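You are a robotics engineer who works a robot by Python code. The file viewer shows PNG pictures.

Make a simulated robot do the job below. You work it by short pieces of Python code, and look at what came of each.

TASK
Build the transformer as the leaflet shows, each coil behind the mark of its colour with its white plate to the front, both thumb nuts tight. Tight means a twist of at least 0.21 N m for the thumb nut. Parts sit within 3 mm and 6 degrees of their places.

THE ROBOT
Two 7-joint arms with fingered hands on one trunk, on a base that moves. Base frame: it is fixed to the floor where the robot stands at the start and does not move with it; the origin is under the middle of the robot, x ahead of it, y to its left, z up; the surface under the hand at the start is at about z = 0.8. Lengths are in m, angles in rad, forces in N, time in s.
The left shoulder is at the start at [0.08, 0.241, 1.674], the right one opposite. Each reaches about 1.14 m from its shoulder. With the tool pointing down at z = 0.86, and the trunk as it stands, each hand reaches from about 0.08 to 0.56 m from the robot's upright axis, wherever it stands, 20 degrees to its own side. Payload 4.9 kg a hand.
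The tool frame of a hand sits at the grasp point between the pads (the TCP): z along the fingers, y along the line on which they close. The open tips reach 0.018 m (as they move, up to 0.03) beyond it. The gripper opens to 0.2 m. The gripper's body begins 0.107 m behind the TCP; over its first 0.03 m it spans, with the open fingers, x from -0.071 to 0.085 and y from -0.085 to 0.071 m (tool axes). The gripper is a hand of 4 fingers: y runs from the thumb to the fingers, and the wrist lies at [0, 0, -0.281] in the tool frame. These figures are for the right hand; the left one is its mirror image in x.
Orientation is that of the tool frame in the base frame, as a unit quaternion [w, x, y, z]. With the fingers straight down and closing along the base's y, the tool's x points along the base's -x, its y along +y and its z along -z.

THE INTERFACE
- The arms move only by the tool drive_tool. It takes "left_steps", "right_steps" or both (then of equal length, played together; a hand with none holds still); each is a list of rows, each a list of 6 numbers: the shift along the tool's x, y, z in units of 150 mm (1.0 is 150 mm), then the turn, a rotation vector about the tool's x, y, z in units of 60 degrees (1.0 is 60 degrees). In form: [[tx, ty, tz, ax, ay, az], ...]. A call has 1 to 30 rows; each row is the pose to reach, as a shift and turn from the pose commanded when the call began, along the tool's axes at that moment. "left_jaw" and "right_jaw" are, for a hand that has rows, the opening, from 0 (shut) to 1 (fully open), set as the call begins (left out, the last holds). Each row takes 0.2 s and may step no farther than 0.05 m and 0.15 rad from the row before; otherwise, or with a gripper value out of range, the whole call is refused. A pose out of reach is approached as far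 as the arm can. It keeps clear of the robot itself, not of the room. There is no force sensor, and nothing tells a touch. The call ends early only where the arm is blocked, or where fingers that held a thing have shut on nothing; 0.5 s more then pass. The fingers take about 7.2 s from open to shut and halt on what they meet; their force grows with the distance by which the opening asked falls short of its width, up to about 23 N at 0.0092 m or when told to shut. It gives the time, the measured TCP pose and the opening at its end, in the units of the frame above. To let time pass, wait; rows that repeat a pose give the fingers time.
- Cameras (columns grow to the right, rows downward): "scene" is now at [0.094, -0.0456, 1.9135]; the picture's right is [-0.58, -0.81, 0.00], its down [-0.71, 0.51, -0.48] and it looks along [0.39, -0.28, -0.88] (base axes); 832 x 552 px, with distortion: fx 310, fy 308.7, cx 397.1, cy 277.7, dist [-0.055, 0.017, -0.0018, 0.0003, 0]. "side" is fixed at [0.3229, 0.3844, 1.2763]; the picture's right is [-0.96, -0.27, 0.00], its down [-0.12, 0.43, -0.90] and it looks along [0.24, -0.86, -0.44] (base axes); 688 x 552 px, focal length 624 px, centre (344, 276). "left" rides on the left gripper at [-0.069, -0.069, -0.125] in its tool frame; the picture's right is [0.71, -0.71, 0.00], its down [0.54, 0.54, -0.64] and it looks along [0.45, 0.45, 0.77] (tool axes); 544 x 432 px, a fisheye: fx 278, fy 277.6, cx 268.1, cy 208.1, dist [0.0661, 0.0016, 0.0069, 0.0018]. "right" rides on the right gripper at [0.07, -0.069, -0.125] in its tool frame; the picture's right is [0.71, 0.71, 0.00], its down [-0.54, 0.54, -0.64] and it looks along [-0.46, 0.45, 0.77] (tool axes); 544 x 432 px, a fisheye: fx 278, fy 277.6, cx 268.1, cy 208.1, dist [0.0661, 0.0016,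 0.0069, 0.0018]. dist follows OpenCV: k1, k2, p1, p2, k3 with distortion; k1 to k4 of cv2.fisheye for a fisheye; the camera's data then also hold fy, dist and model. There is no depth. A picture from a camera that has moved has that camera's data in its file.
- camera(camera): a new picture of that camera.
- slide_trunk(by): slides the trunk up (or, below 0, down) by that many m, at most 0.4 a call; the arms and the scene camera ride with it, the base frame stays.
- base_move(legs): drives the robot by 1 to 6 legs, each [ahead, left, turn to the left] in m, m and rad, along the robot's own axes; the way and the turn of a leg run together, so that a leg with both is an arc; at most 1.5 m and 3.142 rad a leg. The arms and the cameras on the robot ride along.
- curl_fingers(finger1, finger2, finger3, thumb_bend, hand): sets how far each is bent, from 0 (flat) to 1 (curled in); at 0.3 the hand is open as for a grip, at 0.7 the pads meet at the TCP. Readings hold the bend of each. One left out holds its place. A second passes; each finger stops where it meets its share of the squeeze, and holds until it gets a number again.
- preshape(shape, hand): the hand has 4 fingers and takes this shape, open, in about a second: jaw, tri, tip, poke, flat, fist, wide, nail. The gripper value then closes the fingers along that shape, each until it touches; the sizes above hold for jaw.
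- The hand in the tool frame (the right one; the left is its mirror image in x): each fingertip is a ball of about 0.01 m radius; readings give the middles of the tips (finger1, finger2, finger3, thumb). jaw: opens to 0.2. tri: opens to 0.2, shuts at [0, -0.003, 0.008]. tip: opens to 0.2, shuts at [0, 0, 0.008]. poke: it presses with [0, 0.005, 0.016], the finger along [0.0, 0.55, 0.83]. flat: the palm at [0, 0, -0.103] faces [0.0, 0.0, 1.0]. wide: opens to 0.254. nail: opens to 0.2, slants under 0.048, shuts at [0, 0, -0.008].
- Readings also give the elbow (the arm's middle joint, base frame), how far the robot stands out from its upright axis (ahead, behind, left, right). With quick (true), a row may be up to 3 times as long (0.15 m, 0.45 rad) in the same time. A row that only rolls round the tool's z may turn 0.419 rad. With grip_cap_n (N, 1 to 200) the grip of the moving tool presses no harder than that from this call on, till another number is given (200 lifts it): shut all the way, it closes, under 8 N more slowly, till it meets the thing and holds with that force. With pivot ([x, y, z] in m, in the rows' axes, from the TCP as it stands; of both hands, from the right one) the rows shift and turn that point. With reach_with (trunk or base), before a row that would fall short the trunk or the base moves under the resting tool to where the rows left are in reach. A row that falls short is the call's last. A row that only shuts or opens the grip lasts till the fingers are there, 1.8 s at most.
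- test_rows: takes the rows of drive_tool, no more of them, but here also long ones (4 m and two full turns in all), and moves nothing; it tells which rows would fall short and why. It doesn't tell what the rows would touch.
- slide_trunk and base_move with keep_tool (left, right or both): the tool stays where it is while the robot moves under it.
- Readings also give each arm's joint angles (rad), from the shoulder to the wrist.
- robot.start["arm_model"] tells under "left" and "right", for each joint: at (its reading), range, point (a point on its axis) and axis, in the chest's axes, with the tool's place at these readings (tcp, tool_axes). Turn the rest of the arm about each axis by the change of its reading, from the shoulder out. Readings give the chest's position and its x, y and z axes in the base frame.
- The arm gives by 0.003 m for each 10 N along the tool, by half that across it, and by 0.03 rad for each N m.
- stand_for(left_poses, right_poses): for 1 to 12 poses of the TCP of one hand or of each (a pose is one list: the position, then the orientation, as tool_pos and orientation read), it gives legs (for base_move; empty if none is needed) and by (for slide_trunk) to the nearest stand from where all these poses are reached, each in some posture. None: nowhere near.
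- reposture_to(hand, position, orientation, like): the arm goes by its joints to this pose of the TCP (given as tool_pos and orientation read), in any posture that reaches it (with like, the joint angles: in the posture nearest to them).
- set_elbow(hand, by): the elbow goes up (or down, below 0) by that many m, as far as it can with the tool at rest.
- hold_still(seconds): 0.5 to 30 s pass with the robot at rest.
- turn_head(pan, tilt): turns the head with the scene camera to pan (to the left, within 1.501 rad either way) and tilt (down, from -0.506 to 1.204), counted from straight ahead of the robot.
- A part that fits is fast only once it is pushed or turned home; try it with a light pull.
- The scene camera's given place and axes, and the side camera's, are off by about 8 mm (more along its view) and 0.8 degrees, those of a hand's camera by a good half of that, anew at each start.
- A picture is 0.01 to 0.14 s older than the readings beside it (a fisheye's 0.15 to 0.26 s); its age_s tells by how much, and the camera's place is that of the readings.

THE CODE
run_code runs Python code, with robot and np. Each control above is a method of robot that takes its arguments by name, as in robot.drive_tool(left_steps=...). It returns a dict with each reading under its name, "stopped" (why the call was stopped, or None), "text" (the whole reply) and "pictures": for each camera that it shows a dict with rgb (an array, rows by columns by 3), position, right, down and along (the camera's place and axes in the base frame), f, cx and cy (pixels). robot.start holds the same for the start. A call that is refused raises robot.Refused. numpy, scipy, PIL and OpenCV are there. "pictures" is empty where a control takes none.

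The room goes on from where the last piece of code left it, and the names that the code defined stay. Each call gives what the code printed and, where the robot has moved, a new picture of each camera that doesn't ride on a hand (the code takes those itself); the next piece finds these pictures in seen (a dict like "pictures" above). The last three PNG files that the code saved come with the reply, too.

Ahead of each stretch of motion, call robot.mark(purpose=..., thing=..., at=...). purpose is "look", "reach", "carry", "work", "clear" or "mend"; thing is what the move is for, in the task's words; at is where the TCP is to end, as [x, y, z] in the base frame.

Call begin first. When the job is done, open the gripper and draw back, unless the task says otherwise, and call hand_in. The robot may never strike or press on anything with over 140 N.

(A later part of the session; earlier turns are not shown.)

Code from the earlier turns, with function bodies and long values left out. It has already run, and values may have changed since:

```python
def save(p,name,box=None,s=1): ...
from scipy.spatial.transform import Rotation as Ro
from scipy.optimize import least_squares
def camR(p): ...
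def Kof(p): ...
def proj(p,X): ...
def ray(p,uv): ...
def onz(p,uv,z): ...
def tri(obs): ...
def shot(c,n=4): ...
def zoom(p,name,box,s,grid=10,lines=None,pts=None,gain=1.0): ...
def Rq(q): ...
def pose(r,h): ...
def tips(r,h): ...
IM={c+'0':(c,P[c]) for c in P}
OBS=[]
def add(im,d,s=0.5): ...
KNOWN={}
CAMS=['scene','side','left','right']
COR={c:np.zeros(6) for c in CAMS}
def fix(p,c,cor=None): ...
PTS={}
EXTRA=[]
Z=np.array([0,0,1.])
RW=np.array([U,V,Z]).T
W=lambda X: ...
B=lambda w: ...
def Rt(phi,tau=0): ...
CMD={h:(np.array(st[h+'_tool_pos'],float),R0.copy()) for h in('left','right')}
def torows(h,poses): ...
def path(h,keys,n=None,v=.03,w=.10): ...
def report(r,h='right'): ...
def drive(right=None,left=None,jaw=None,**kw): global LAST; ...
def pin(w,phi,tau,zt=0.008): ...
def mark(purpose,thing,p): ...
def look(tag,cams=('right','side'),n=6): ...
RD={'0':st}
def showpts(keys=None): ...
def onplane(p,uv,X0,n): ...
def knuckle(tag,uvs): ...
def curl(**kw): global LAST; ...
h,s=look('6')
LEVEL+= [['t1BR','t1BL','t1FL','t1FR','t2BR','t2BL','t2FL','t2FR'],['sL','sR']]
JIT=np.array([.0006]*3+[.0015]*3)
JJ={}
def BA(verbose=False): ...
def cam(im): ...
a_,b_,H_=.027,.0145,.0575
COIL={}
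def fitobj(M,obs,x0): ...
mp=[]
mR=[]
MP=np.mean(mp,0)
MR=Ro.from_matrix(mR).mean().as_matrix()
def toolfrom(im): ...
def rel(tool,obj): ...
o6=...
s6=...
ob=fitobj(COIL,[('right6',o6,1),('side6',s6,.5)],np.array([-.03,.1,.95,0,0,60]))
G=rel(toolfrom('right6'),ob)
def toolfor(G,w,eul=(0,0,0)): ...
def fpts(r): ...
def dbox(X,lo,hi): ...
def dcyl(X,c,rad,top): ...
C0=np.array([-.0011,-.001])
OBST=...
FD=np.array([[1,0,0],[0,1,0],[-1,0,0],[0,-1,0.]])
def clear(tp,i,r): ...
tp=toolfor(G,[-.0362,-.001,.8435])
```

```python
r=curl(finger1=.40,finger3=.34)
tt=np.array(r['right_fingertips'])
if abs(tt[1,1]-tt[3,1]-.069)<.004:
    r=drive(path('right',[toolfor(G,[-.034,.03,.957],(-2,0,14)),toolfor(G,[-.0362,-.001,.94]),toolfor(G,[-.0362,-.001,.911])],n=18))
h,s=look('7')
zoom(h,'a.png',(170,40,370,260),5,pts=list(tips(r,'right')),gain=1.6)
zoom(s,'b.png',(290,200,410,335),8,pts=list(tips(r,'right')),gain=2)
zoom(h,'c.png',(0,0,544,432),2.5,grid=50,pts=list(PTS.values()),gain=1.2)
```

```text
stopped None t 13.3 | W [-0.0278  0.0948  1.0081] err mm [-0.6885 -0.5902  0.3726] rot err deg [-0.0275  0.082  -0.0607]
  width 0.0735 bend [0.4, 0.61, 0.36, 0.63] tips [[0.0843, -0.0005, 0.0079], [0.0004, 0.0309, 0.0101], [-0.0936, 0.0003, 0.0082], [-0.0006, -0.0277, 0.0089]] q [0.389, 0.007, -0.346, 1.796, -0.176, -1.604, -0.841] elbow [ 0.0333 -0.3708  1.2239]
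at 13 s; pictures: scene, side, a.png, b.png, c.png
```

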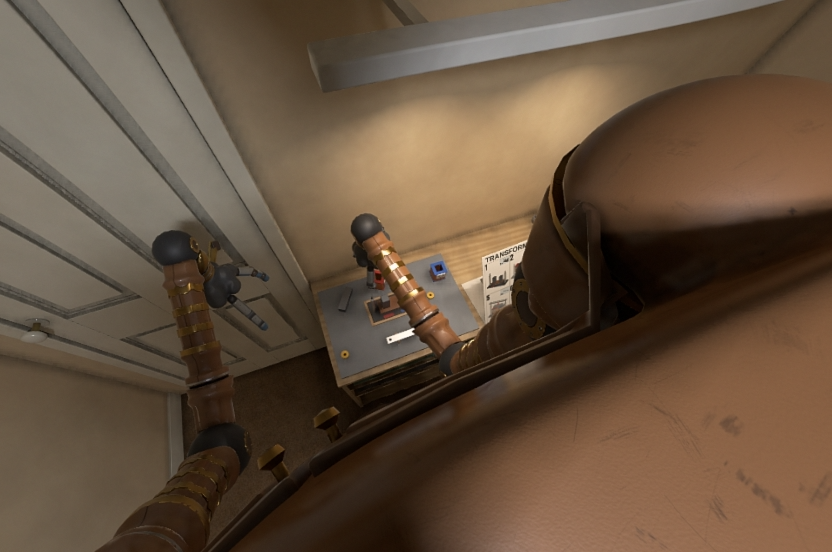

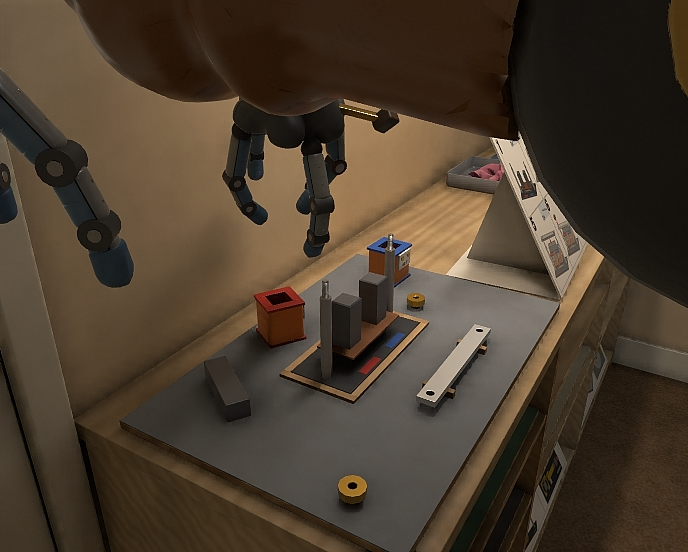

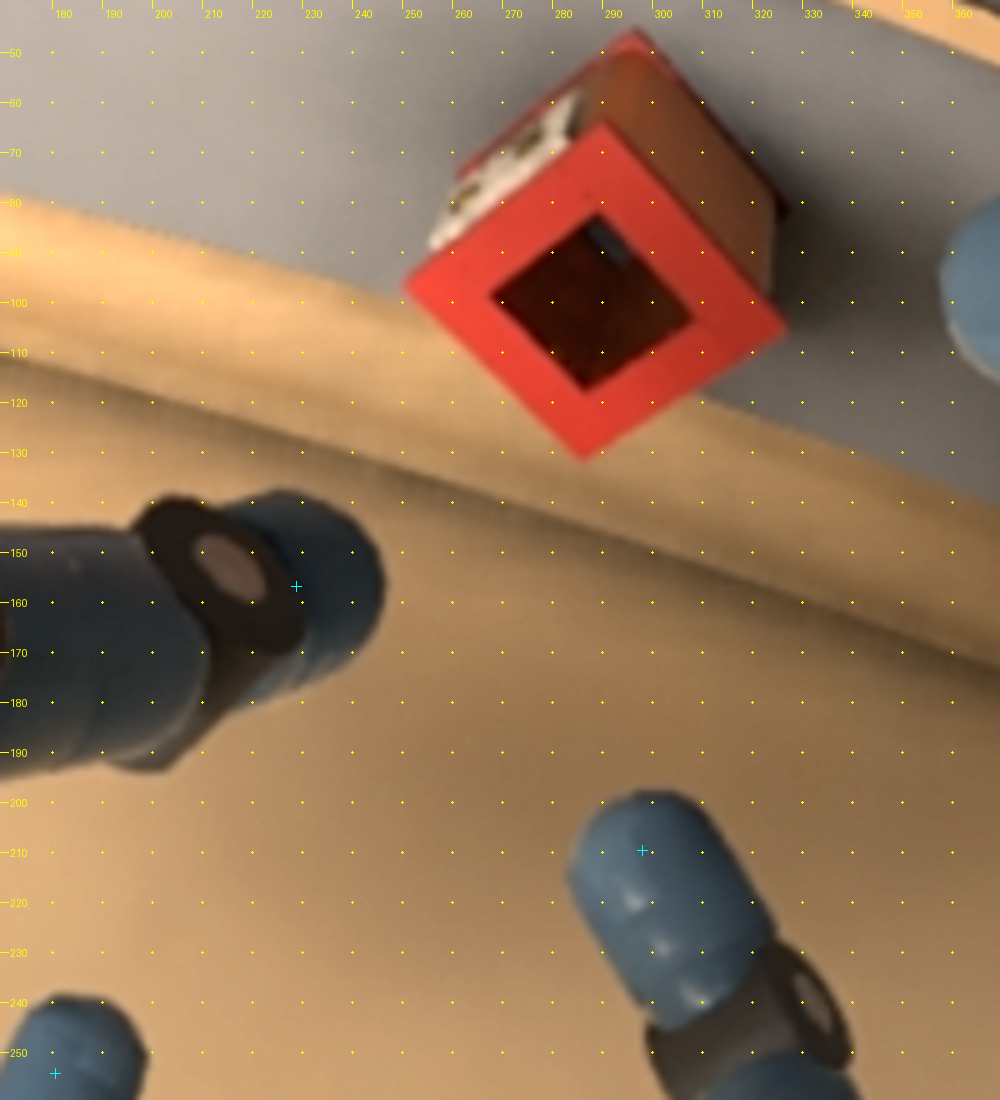

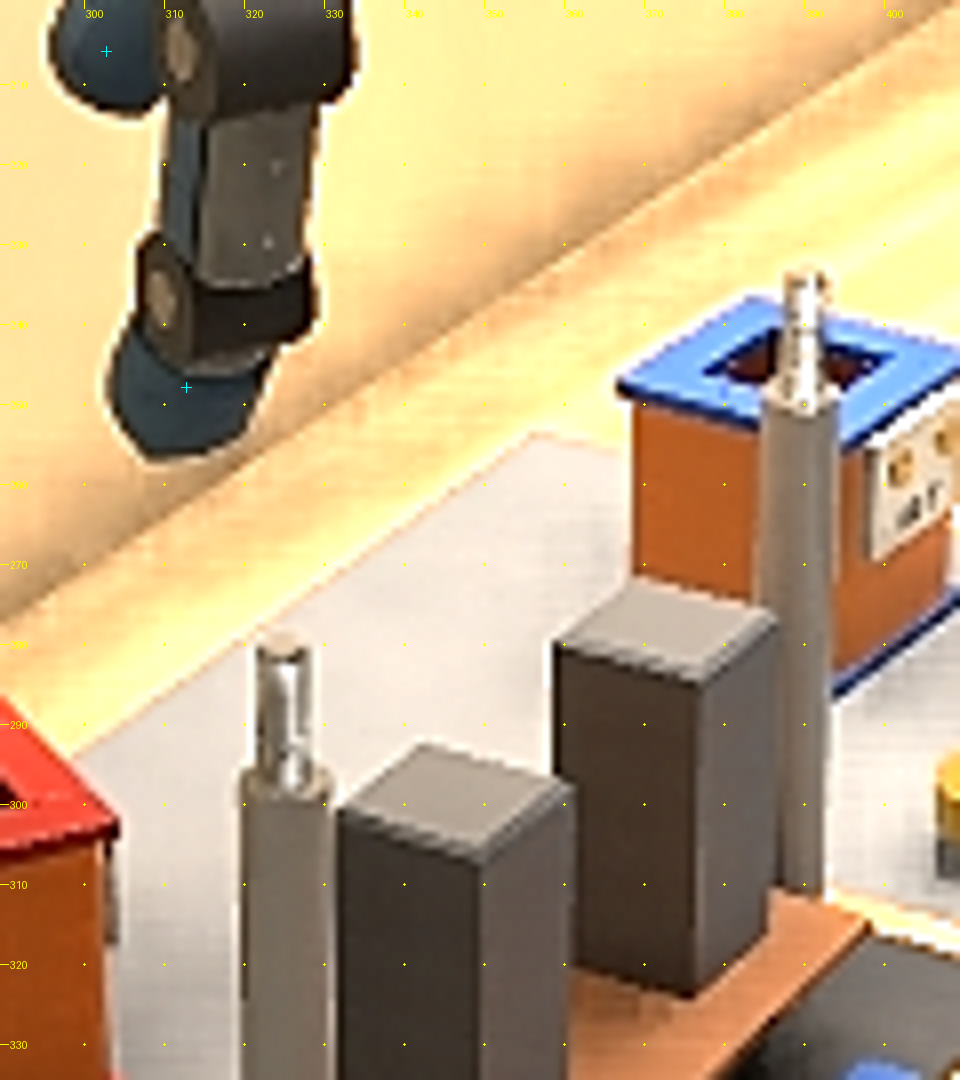

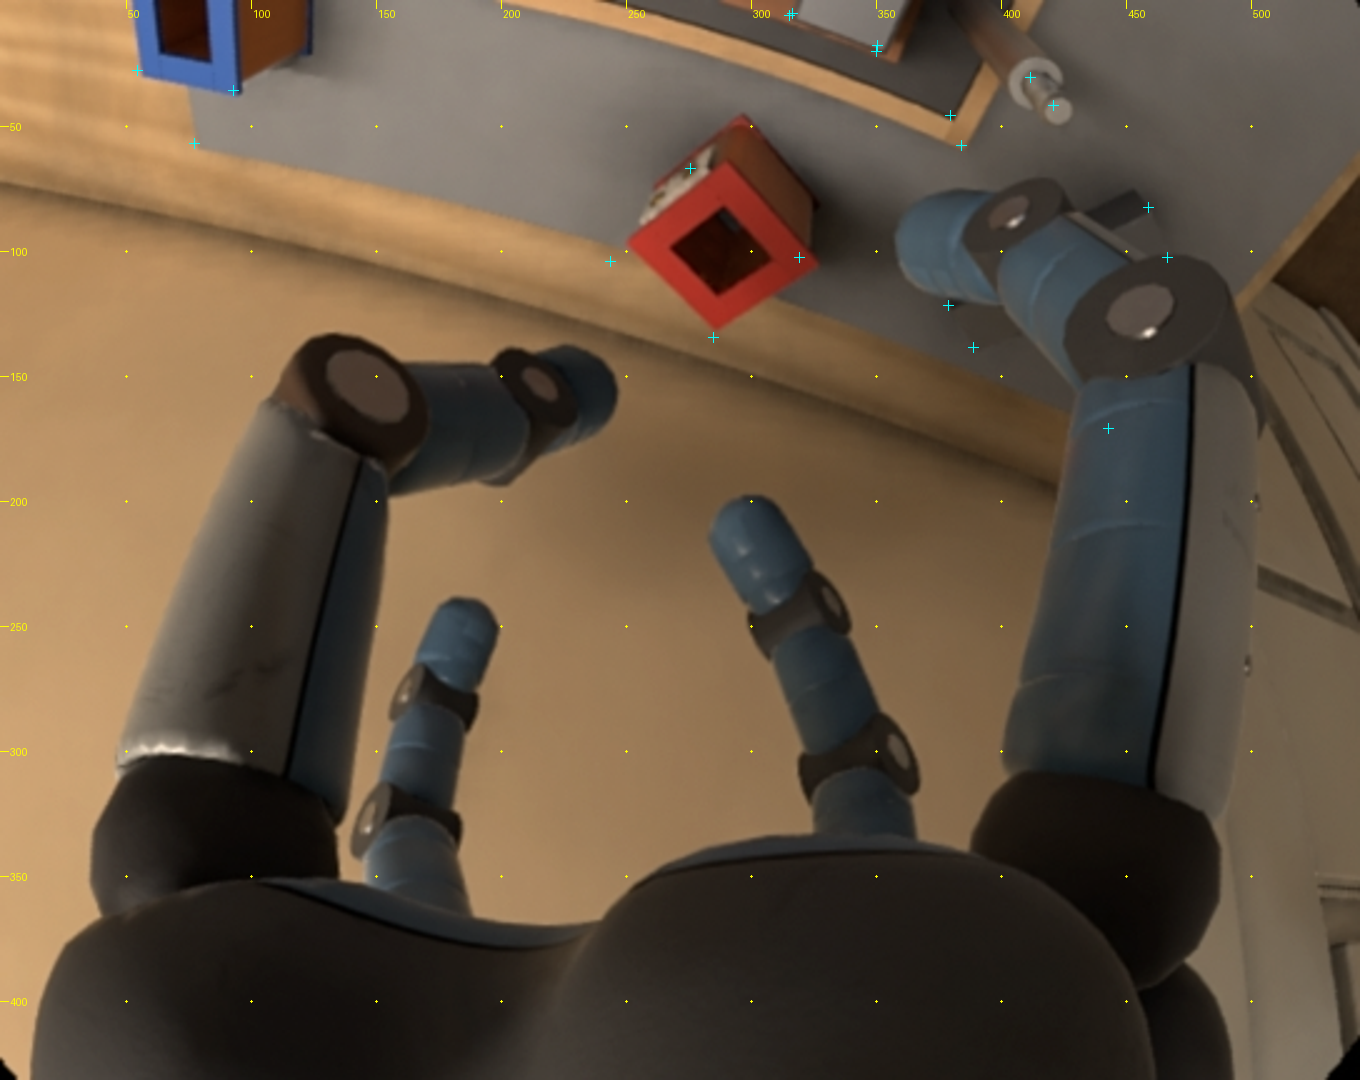

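```python
zoom(h,'a.png',(280,0,480,120),6,gain=1.8)
zoom(s,'b.png',(240,270,330,360),10,gain=1.8)
```

```text
at 13 s; pictures: a.png, b.png
```

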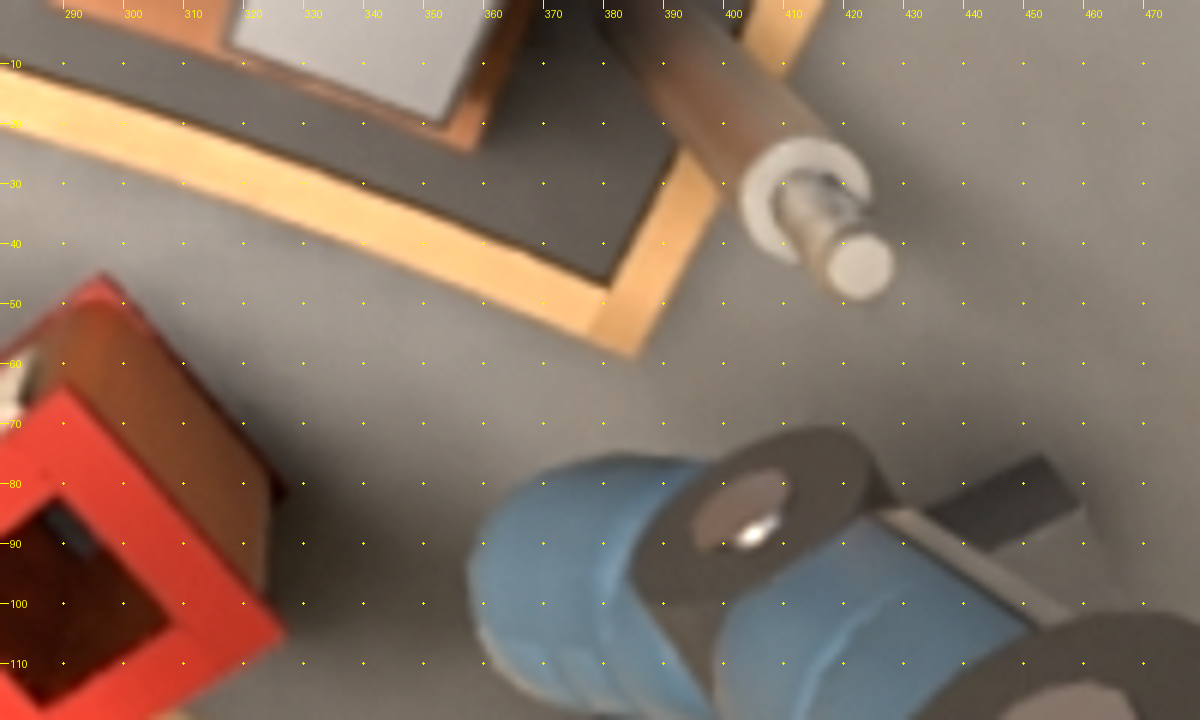

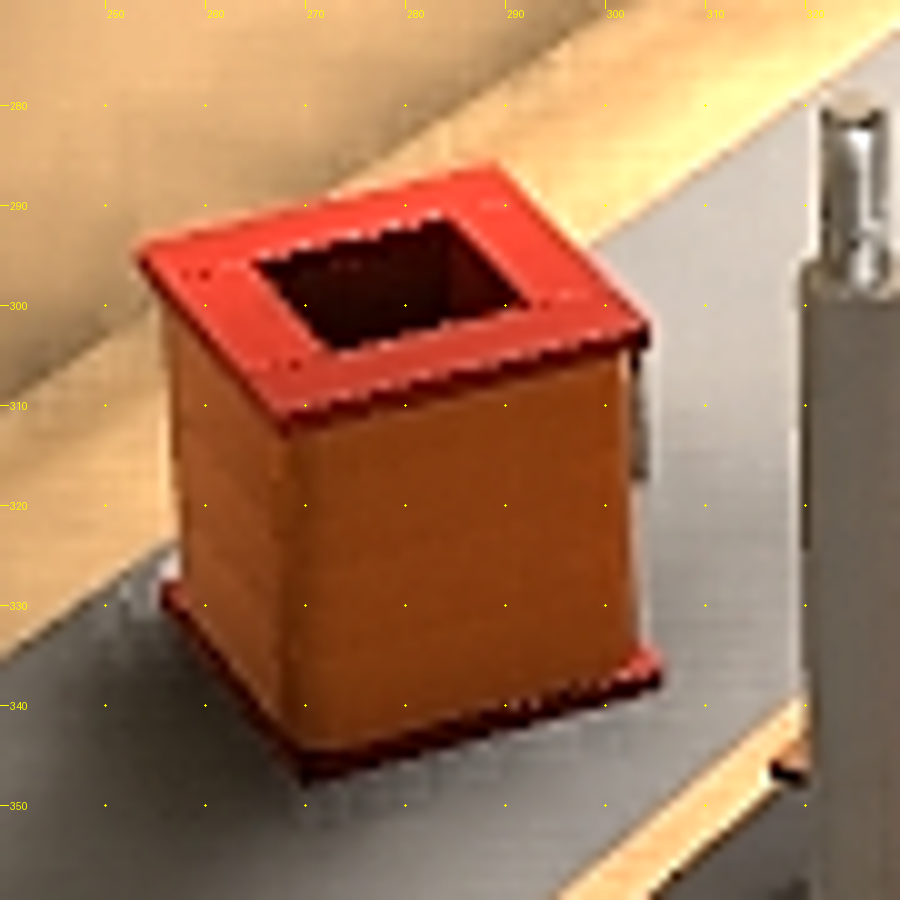

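```python
def locate(im,d,s=.5):
    add(im,d,s); c,p=IM[im]; ks=[k for k in d if k in PTS]
    f=lambda j:np.r_[((proj(fix(p,c,COR[c]+j),[PTS[k] for k in ks])-np.array([d[k] for k in ks]))/s).ravel(),j/JIT]
    q=least_squares(f,np.zeros(6),x_scale=.001,loss='soft_l1',f_scale=2); JJ[im]=q.x; print('jit',1e3*q.x,'res',np.round(q.fun[:-6]*s,1))
locate('right7',dict(oBL=(385,59.5),iBL=(380.7,47.7),pL=(423,43.8),y2=(459.7,84),t1BR=(318,6.5),t1BL=(353,20),sL=(413.7,33)))
o7=dict(tFL=(290.2,64.3),tFR=(249.7,96.7),tBR=(286,132.3),tBL=(327.3,105.5),hFL=(289,81.8),hFR=(267.3,98.7),hBR=(286.5,118.2),hBL=(308.3,103),bFL=(296.8,44.5))
s7=dict(tBL=(267.7,310.7),tFL=(304.5,301.2),tFR=(288.7,285.3),tBR=(252.8,294),hBL=(272.7,305),hFL=(292.7,299.8),hFR=(284.3,291.3),hBR=(264.7,295.8),bBL=(270,348.3),bFL=(305.7,338.3))
ob=fitobj(COIL,[('right7',o7,1),('side7',s7,1)],np.array([-.03,.1,.81,0,0,60]))
ob_w=W(ob[0]); yaw=Ro.from_matrix(RW.T@ob[1]).as_euler('xyz',degrees=True)[2]
gp=pin([ob_w[0],ob_w[1],.856],yaw,0)
for i in range(4): print(clear(gp,i,.05),clear(pin([.04,.1,.856],0,0),i,.05))
```

```text
jit [-1.1309 -0.9419 -0.1378  1.6149 -0.1444 -0.625 ] res [ 0.2 -0.2  0.2 -0.5 -0.3  0.3  0.1  0.2  0.2  0.1 -0.5 -0.4 -0.1 -0.2]
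obj W [-0.0274  0.1103  0.8133] deg [ 0.032   0.4366 58.9073] res [-0.3 -0.3 -0.3  0.3 -0.  -0.2 -0.1  0.1 -0.1 -0.2 -0.3 -0.2  0.3 -0.   0.6  0.2 -0.1 -0.5 -0.5  0.1  0.4  0.4  0.1  0.3 -0.2 -0.1 -0.2 -0.4 -0.1
 -0.  -0.2 -0.2 -0.2 -0.2 -0.5 -0.   0.4  0. ]
{'postL': 27.5, 'leg1': 25.8} {}
{} {'wall': 27.3}
{'wall': 28.3} {}
{} {'postR': 28.0, 'leg2': 1.0}
at 13 s; pictures: none, as the robot has not moved
```

```python
gp=pin([ob_w[0],ob_w[1],.857],yaw,0)
mark('mend','red coil',gp)
r=drive(path('right',[pin([ob_w[0],ob_w[1],.93],yaw,2),gp],n=20),jaw=.39)
def grip(width,cap=None,n=1):
    kw={} if cap is None else dict(grip_cap_n=cap)
    return drive([CMD['right']]*n,jaw=width/.2,**kw)
h,s=look('8')
zoom(h,'a.png',(170,60,370,260),5,pts=list(tips(r,'right')),gain=1.6)
if not r['stopped'] and np.linalg.norm(pose(r,'right')[0]-gp[0])<.003:
    r=grip(.042,12,2)
    h,s=look('9')
    zoom(h,'b.png',(170,60,370,260),5,pts=list(tips(r,'right')),gain=1.6)
    zoom(s,'c.png',(215,240,345,360),8,pts=list(tips(r,'right')),gain=2)
```

```text
stopped None t 17.5 | W [-0.029   0.1105  0.8638] err mm [-1.528   0.1681 -1.2   ] rot err deg [ 0.0981 -0.129  -0.0648]
  width 0.0769 bend [0.54, 0.54, 0.54, 0.55] tips [[0.0488, -0.0007, 0.0088], [0.0008, 0.0484, 0.0078], [-0.0491, 0.0002, 0.0089], [0.0003, -0.0499, 0.0087]] q [0.435, 0.192, -0.365, 1.264, 0.065, -1.436, -0.84] elbow [ 0.0442 -0.2914  1.2426]
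stopped None t 18.9 | W [-0.0261  0.1107  0.8644] err mm [ 1.3302  0.344  -0.6   ] rot err deg [ 0.1962 -0.2579 -0.0648]
  width 0.0477 bend [0.6, 0.6, 0.6, 0.6] tips [[0.0332, 0.0003, 0.0079], [0.0012, 0.0352, 0.0088], [-0.0342, 0.0005, 0.0084], [0.0005, -0.0343, 0.009]] q [0.435, 0.19, -0.365, 1.264, 0.063, -1.436, -0.84] elbow [ 0.0442 -0.2914  1.2426]
at 19 s; pictures: scene, side, a.png, b.png, c.png
```

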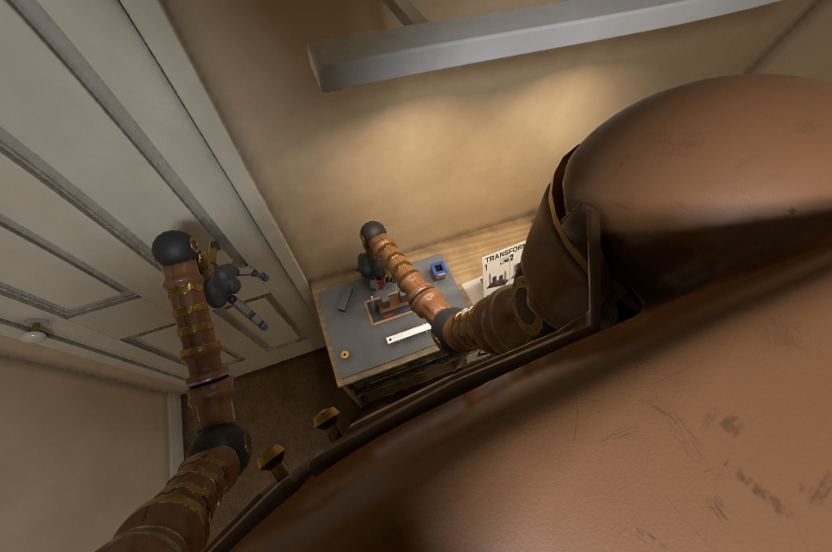

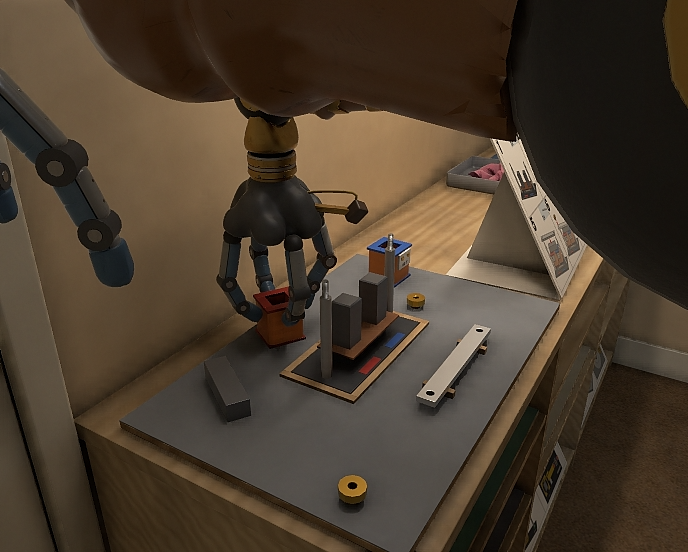

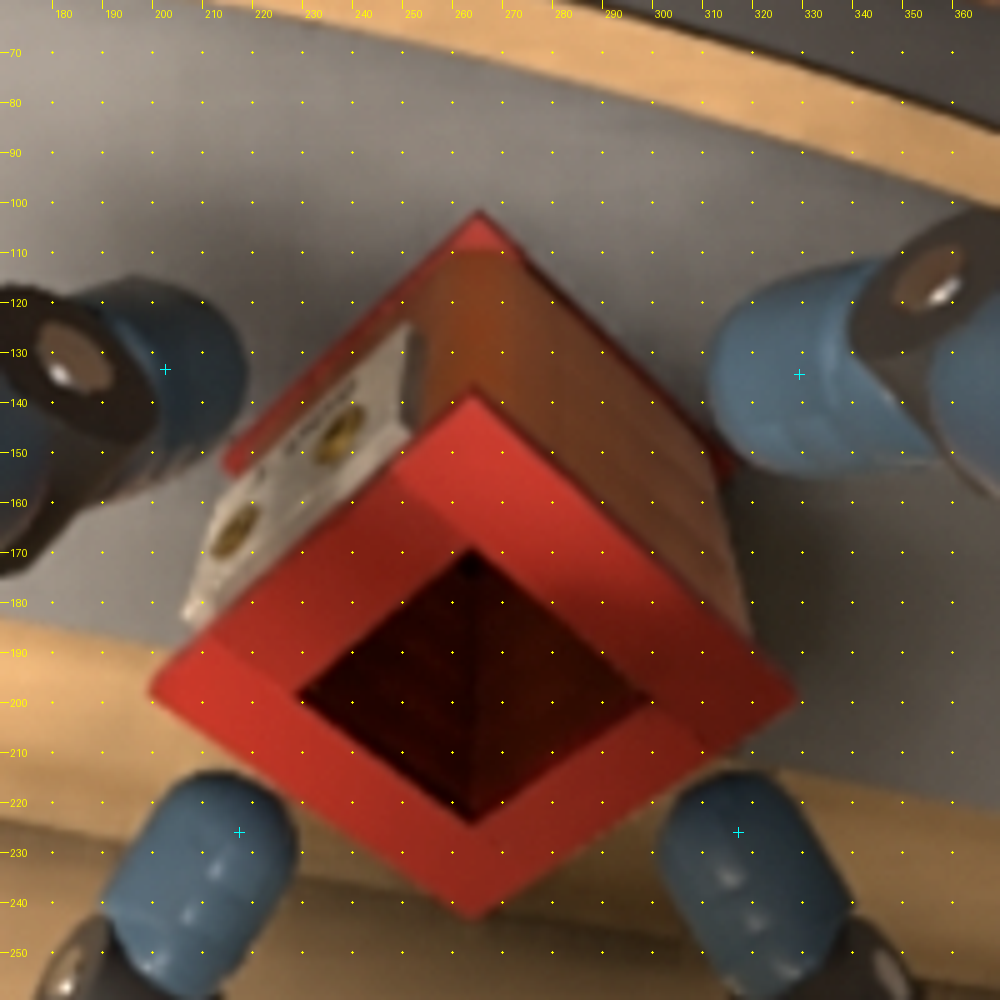

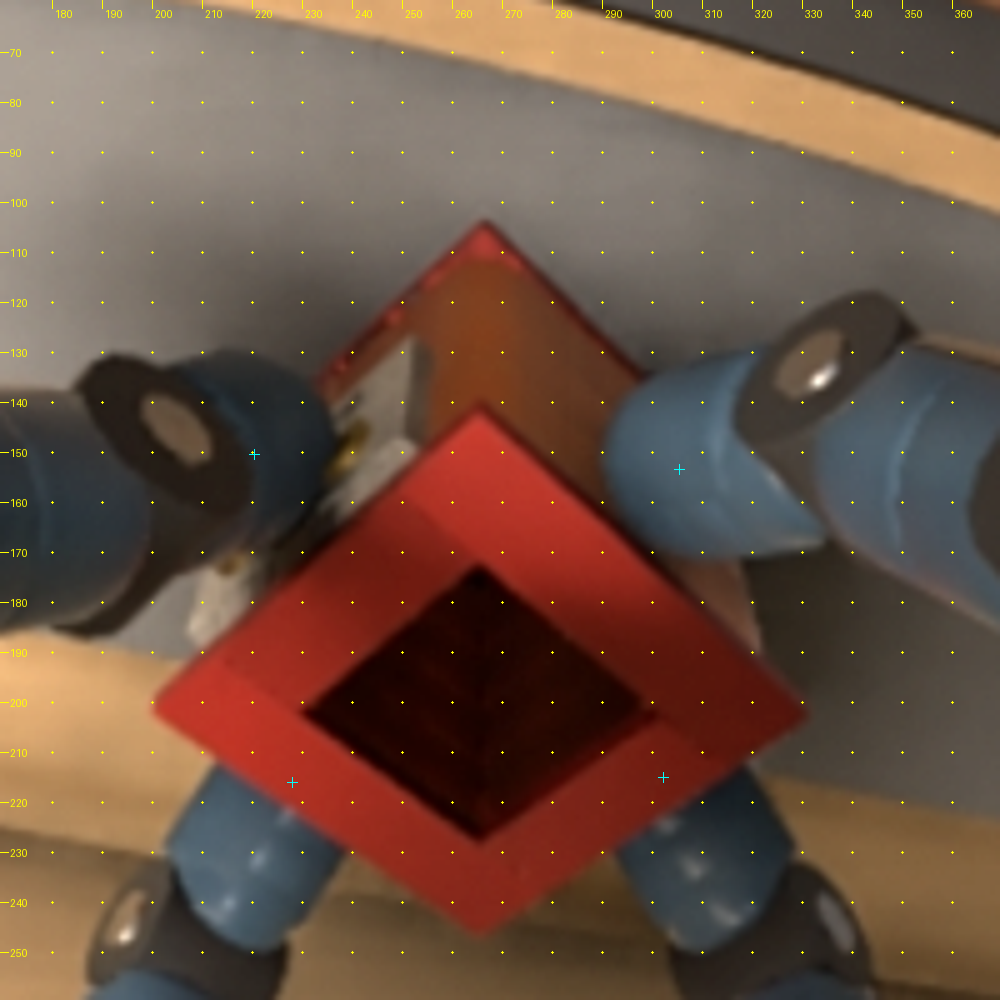

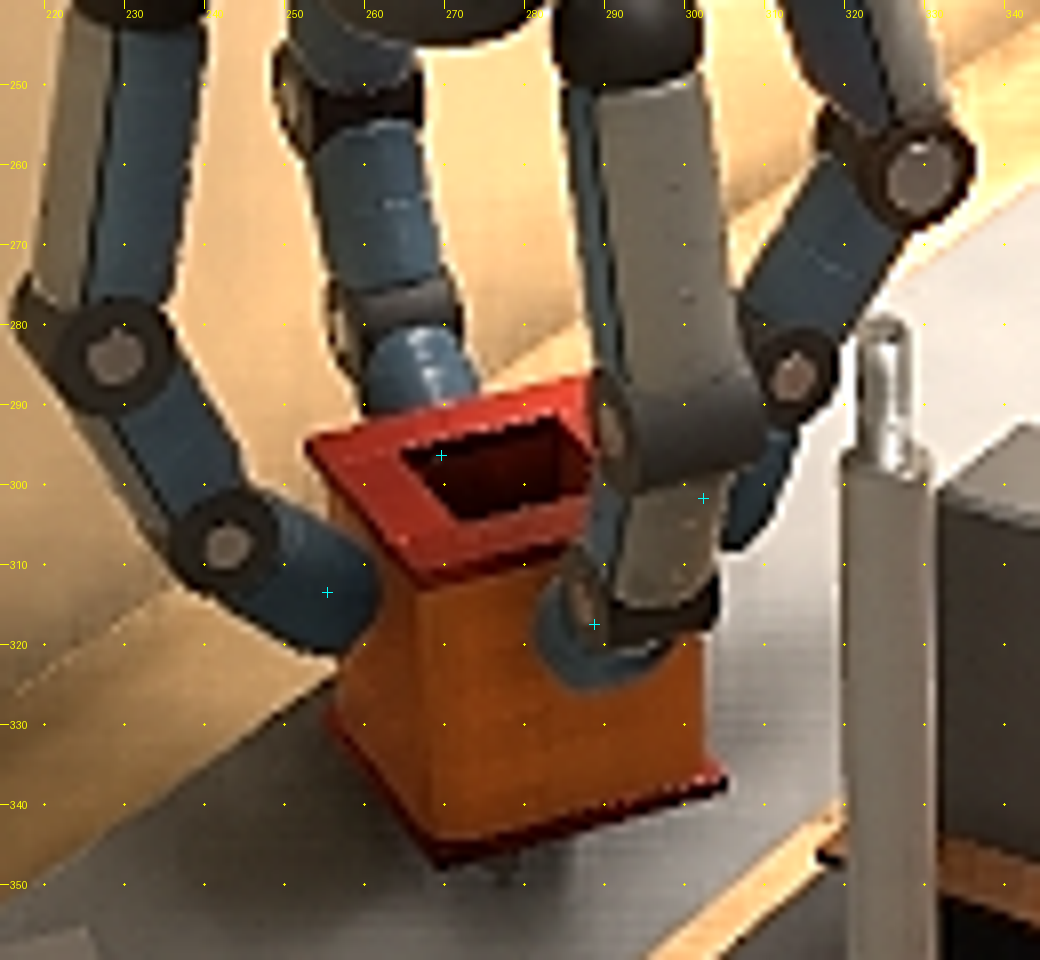

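```python
mark('mend','red coil',pin([.035,.113,.857],0,0))
r=drive(path('right',[pin([-.024,.1105,.868],55,0),pin([.032,.113,.868],4,0),pin([.035,.113,.8572],0,0)],n=15))
h,s=look('10')
zoom(h,'a.png',(0,0,544,432),2.5,grid=50,pts=list(PTS.values()),gain=1.2)
if not r['stopped'] and r['right_width']>.045:
    r=grip(.068)
    r=drive(path('right',[pin([.035,.112,.892],0,2),pin([.035,.07,.935],0,15)],n=8),jaw=.6)
    LAST=r=robot.preshape(shape='tip',hand='right'); report(r)
    h,s=look('11')
    zoom(h,'b.png',(0,0,544,432),2.5,grid=50,pts=list(PTS.values()),gain=1.2)
    zoom(s,'c.png',(170,130,450,380),4,grid=20,pts=list(tips(r,'right')),gain=1.6)
```

```text
stopped None t 22.4 | W [0.0332 0.1139 0.8723] err mm [-1.8038  0.9391  7.1   ] rot err deg [ 0.0913 -0.0693  0.2498]
  width 0.0477 bend [0.6, 0.6, 0.61, 0.61] tips [[0.0351, -0.002, 0.0078], [0.0017, 0.0335, 0.0081], [-0.0327, 0.0011, 0.0078], [0.0005, -0.0343, 0.009]] q [0.428, 0.182, -0.204, 1.283, 0.037, -1.457, 0.037] elbow [ 0.0497 -0.2958  1.2411]
stopped None t 23.7 | W [0.0352 0.1136 0.8665] err mm [0.1721 0.5568 1.3   ] rot err deg [ 0.0913 -0.0693  0.2498]
  width 0.068 bend [0.56, 0.56, 0.57, 0.56] tips [[0.0433, 0.0004, 0.0078], [0.001, 0.0436, 0.0077], [-0.043, 0.0, 0.0074], [0.0002, -0.0442, 0.0083]] q [0.428, 0.178, -0.202, 1.272, 0.035, -1.442, 0.037] elbow [ 0.0515 -0.298   1.2377]
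stopped None t 25.8 | W [0.0332 0.0695 0.9427] err mm [ 0.2309 -0.5113 -0.0274] rot err deg [ 0.0599  0.2406 -0.0354]
  width 0.1192 bend [0.46, 0.46, 0.46, 0.46] tips [[0.0696, -0.0006, 0.0075], [-0.0003, 0.0692, 0.0079], [-0.0702, 0.0003, 0.0082], [0.0003, -0.0686, 0.0077]] q [0.363, 0.072, -0.269, 1.566, -0.236, -1.674, 0.159] elbow [ 0.034  -0.3409  1.2292]
stopped None t 26.7 | W [0.033  0.0696 0.9429] err mm [ 0.1077 -0.442   0.1726] rot err deg [-0.0993  0.2188 -0.0564]
  width 0.1942 bend [0.0, 0.3, 0.0, 0.31] tips [[0.1404, -0.0001, -0.0083], [-0.0008, 0.1083, 0.0081], [-0.1397, 0.0, -0.0079], [-0.0004, -0.1078, 0.0092]] q [0.363, 0.073, -0.269, 1.566, -0.236, -1.676, 0.159] elbow [ 0.0339 -0.3428  1.2287]
at 27 s; pictures: scene, side, a.png, b.png, c.png
```

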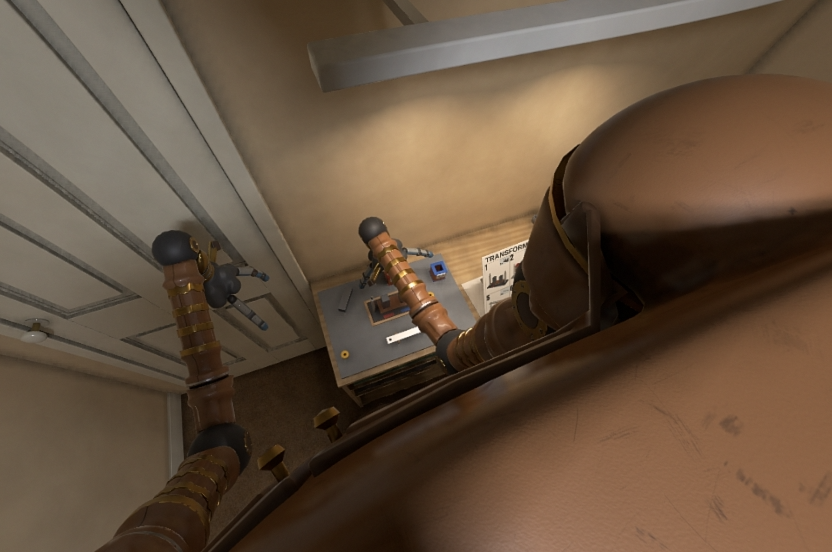

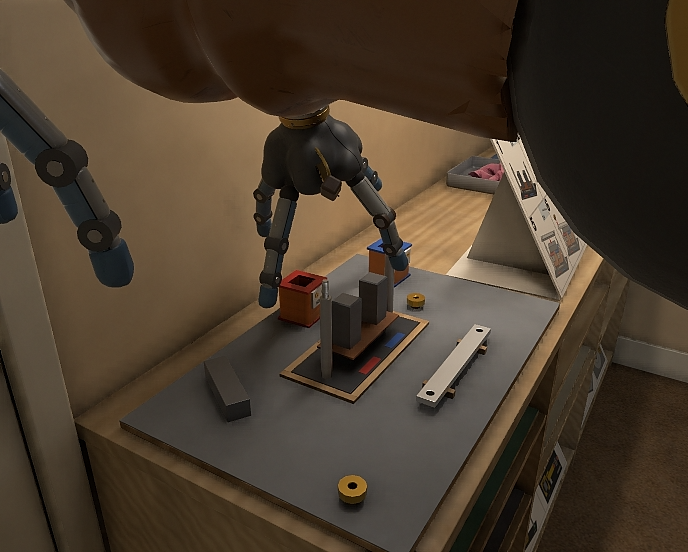

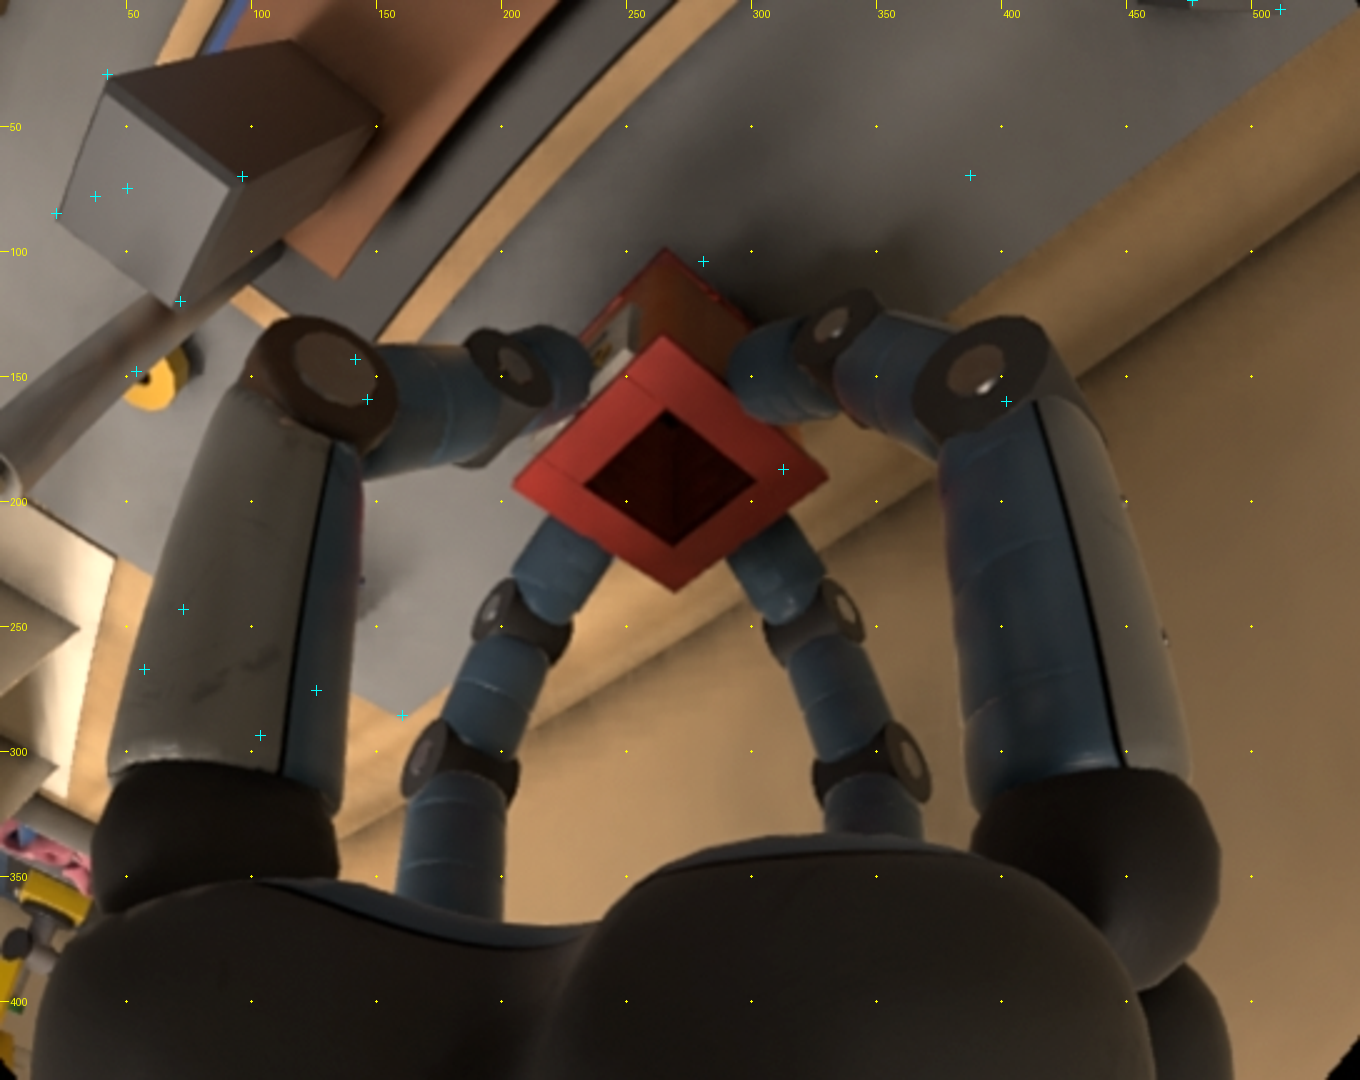

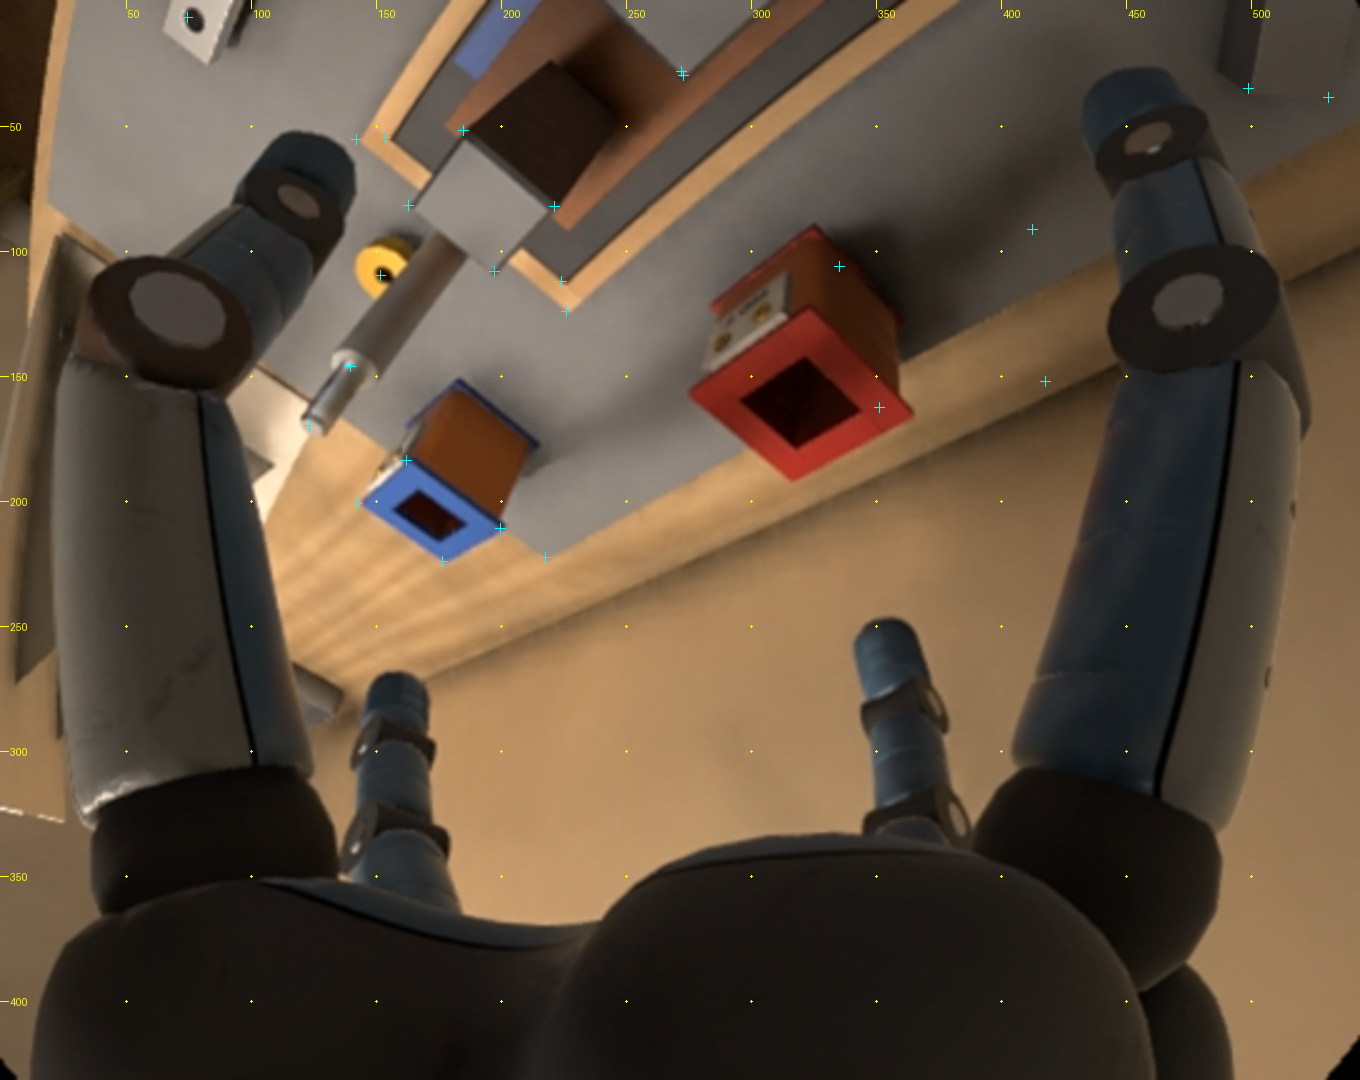

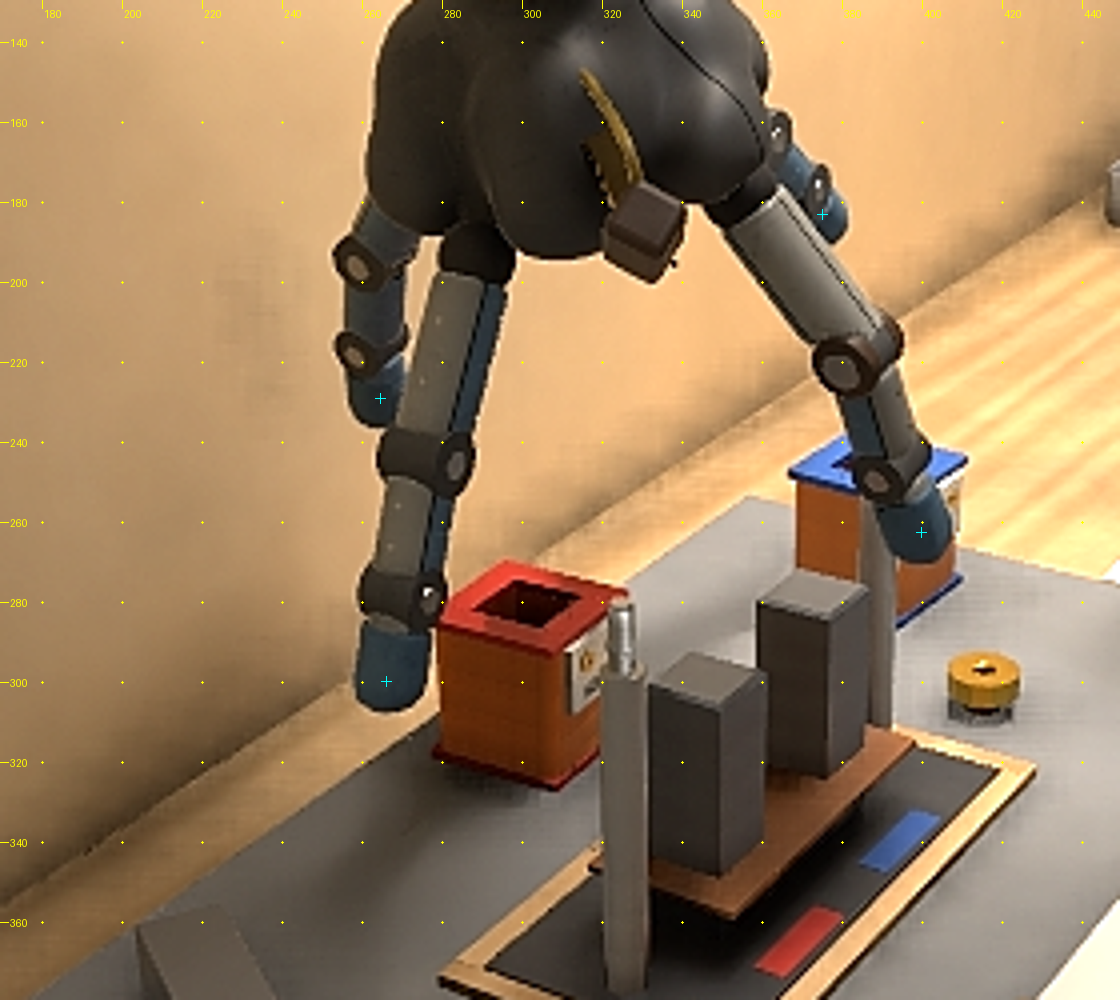

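```python
for k in('8','9','10','11'): print(k,W(toolfrom('right'+k)[0]),RD[k]['chest position'],IM['right'+k][1]['age_s'])
print(RD['10']['text'])
zoom(cam('side10'),'a.png',(240,220,370,340),8,pts=list(tips(RD['10'],'right')),gain=2)
zoom(cam('side11'),'b.png',(240,220,370,340),8,gain=2)
zoom(cam('right10'),'c.png',(170,60,370,260),5,gain=1.6)
```

```text
8 [-0.028   0.1105  0.8651] [0.0068, -0.0003, 1.673] 0.225
9 [-0.0273  0.1105  0.8651] [0.0069, -0.0006, 1.673] 0.198
10 [0.0352 0.1148 0.8728] [0.0046, -0.0002, 1.6735] 0.197
11 [0.0336 0.0713 0.9416] [0.0067, -0.0008, 1.6735] 0.216
clock: 22.4
left_tool_pos: [0.6447, 0.1312, 1.1191]
left_orientation: [0.002, -0.166, 0.986, 0.0]
left_width: 0.2001
left_shape: jaw
left_bend: [0.3, 0.3, 0.3, 0.3]
left_fingertips: [[-0.1103, -0.0005, 0.0083], [-0.0004, 0.1099, 0.0083], [0.1097, -0.0003, 0.0078], [0.0008, -0.1097, 0.0081]]
left_joint angles: [0.119, 0.34, -0.396, 1.693, 0.14, -2.0, 2.222]
left_elbow: [0.2633, 0.2455, 1.2627]
right_tool_pos: [0.5917, -0.3772, 0.8723]
right_orientation: [0.001, 0.795, 0.606, 0.0]
right_width: 0.0477
right_shape: jaw
right_bend: [0.6, 0.6, 0.61, 0.61]
right_fingertips: [[0.0351, -0.002, 0.0078], [0.0017, 0.0335, 0.0081], [-0.0327, 0.0011, 0.0078], [0.0005, -0.0343, 0.009]]
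right_joint angles: [0.428, 0.182, -0.204, 1.283, 0.037, -1.457, 0.037]
right_elbow: [0.1926, -0.2828, 1.2411]
right joints allow a turn about the tool's z of: [2.967, -3.142]
trunk travel left (down, up): [-0.691, 0.149]
robot x, y, heading: [-0.002, -0.0001, 0.001]
stands out: [0.762, 0.3, 0.328, 0.462]
chest position: [0.0046, -0.0002, 1.6735]
chest axes: [[1.0, 0.0, -0.0027], [0.0, 1.0, -0.0001], [0.0027, 0.0001, 1.0]]
head pan, tilt: [-0.621, 1.063]
at 27 s; pictures: a.png, b.png, c.png
```

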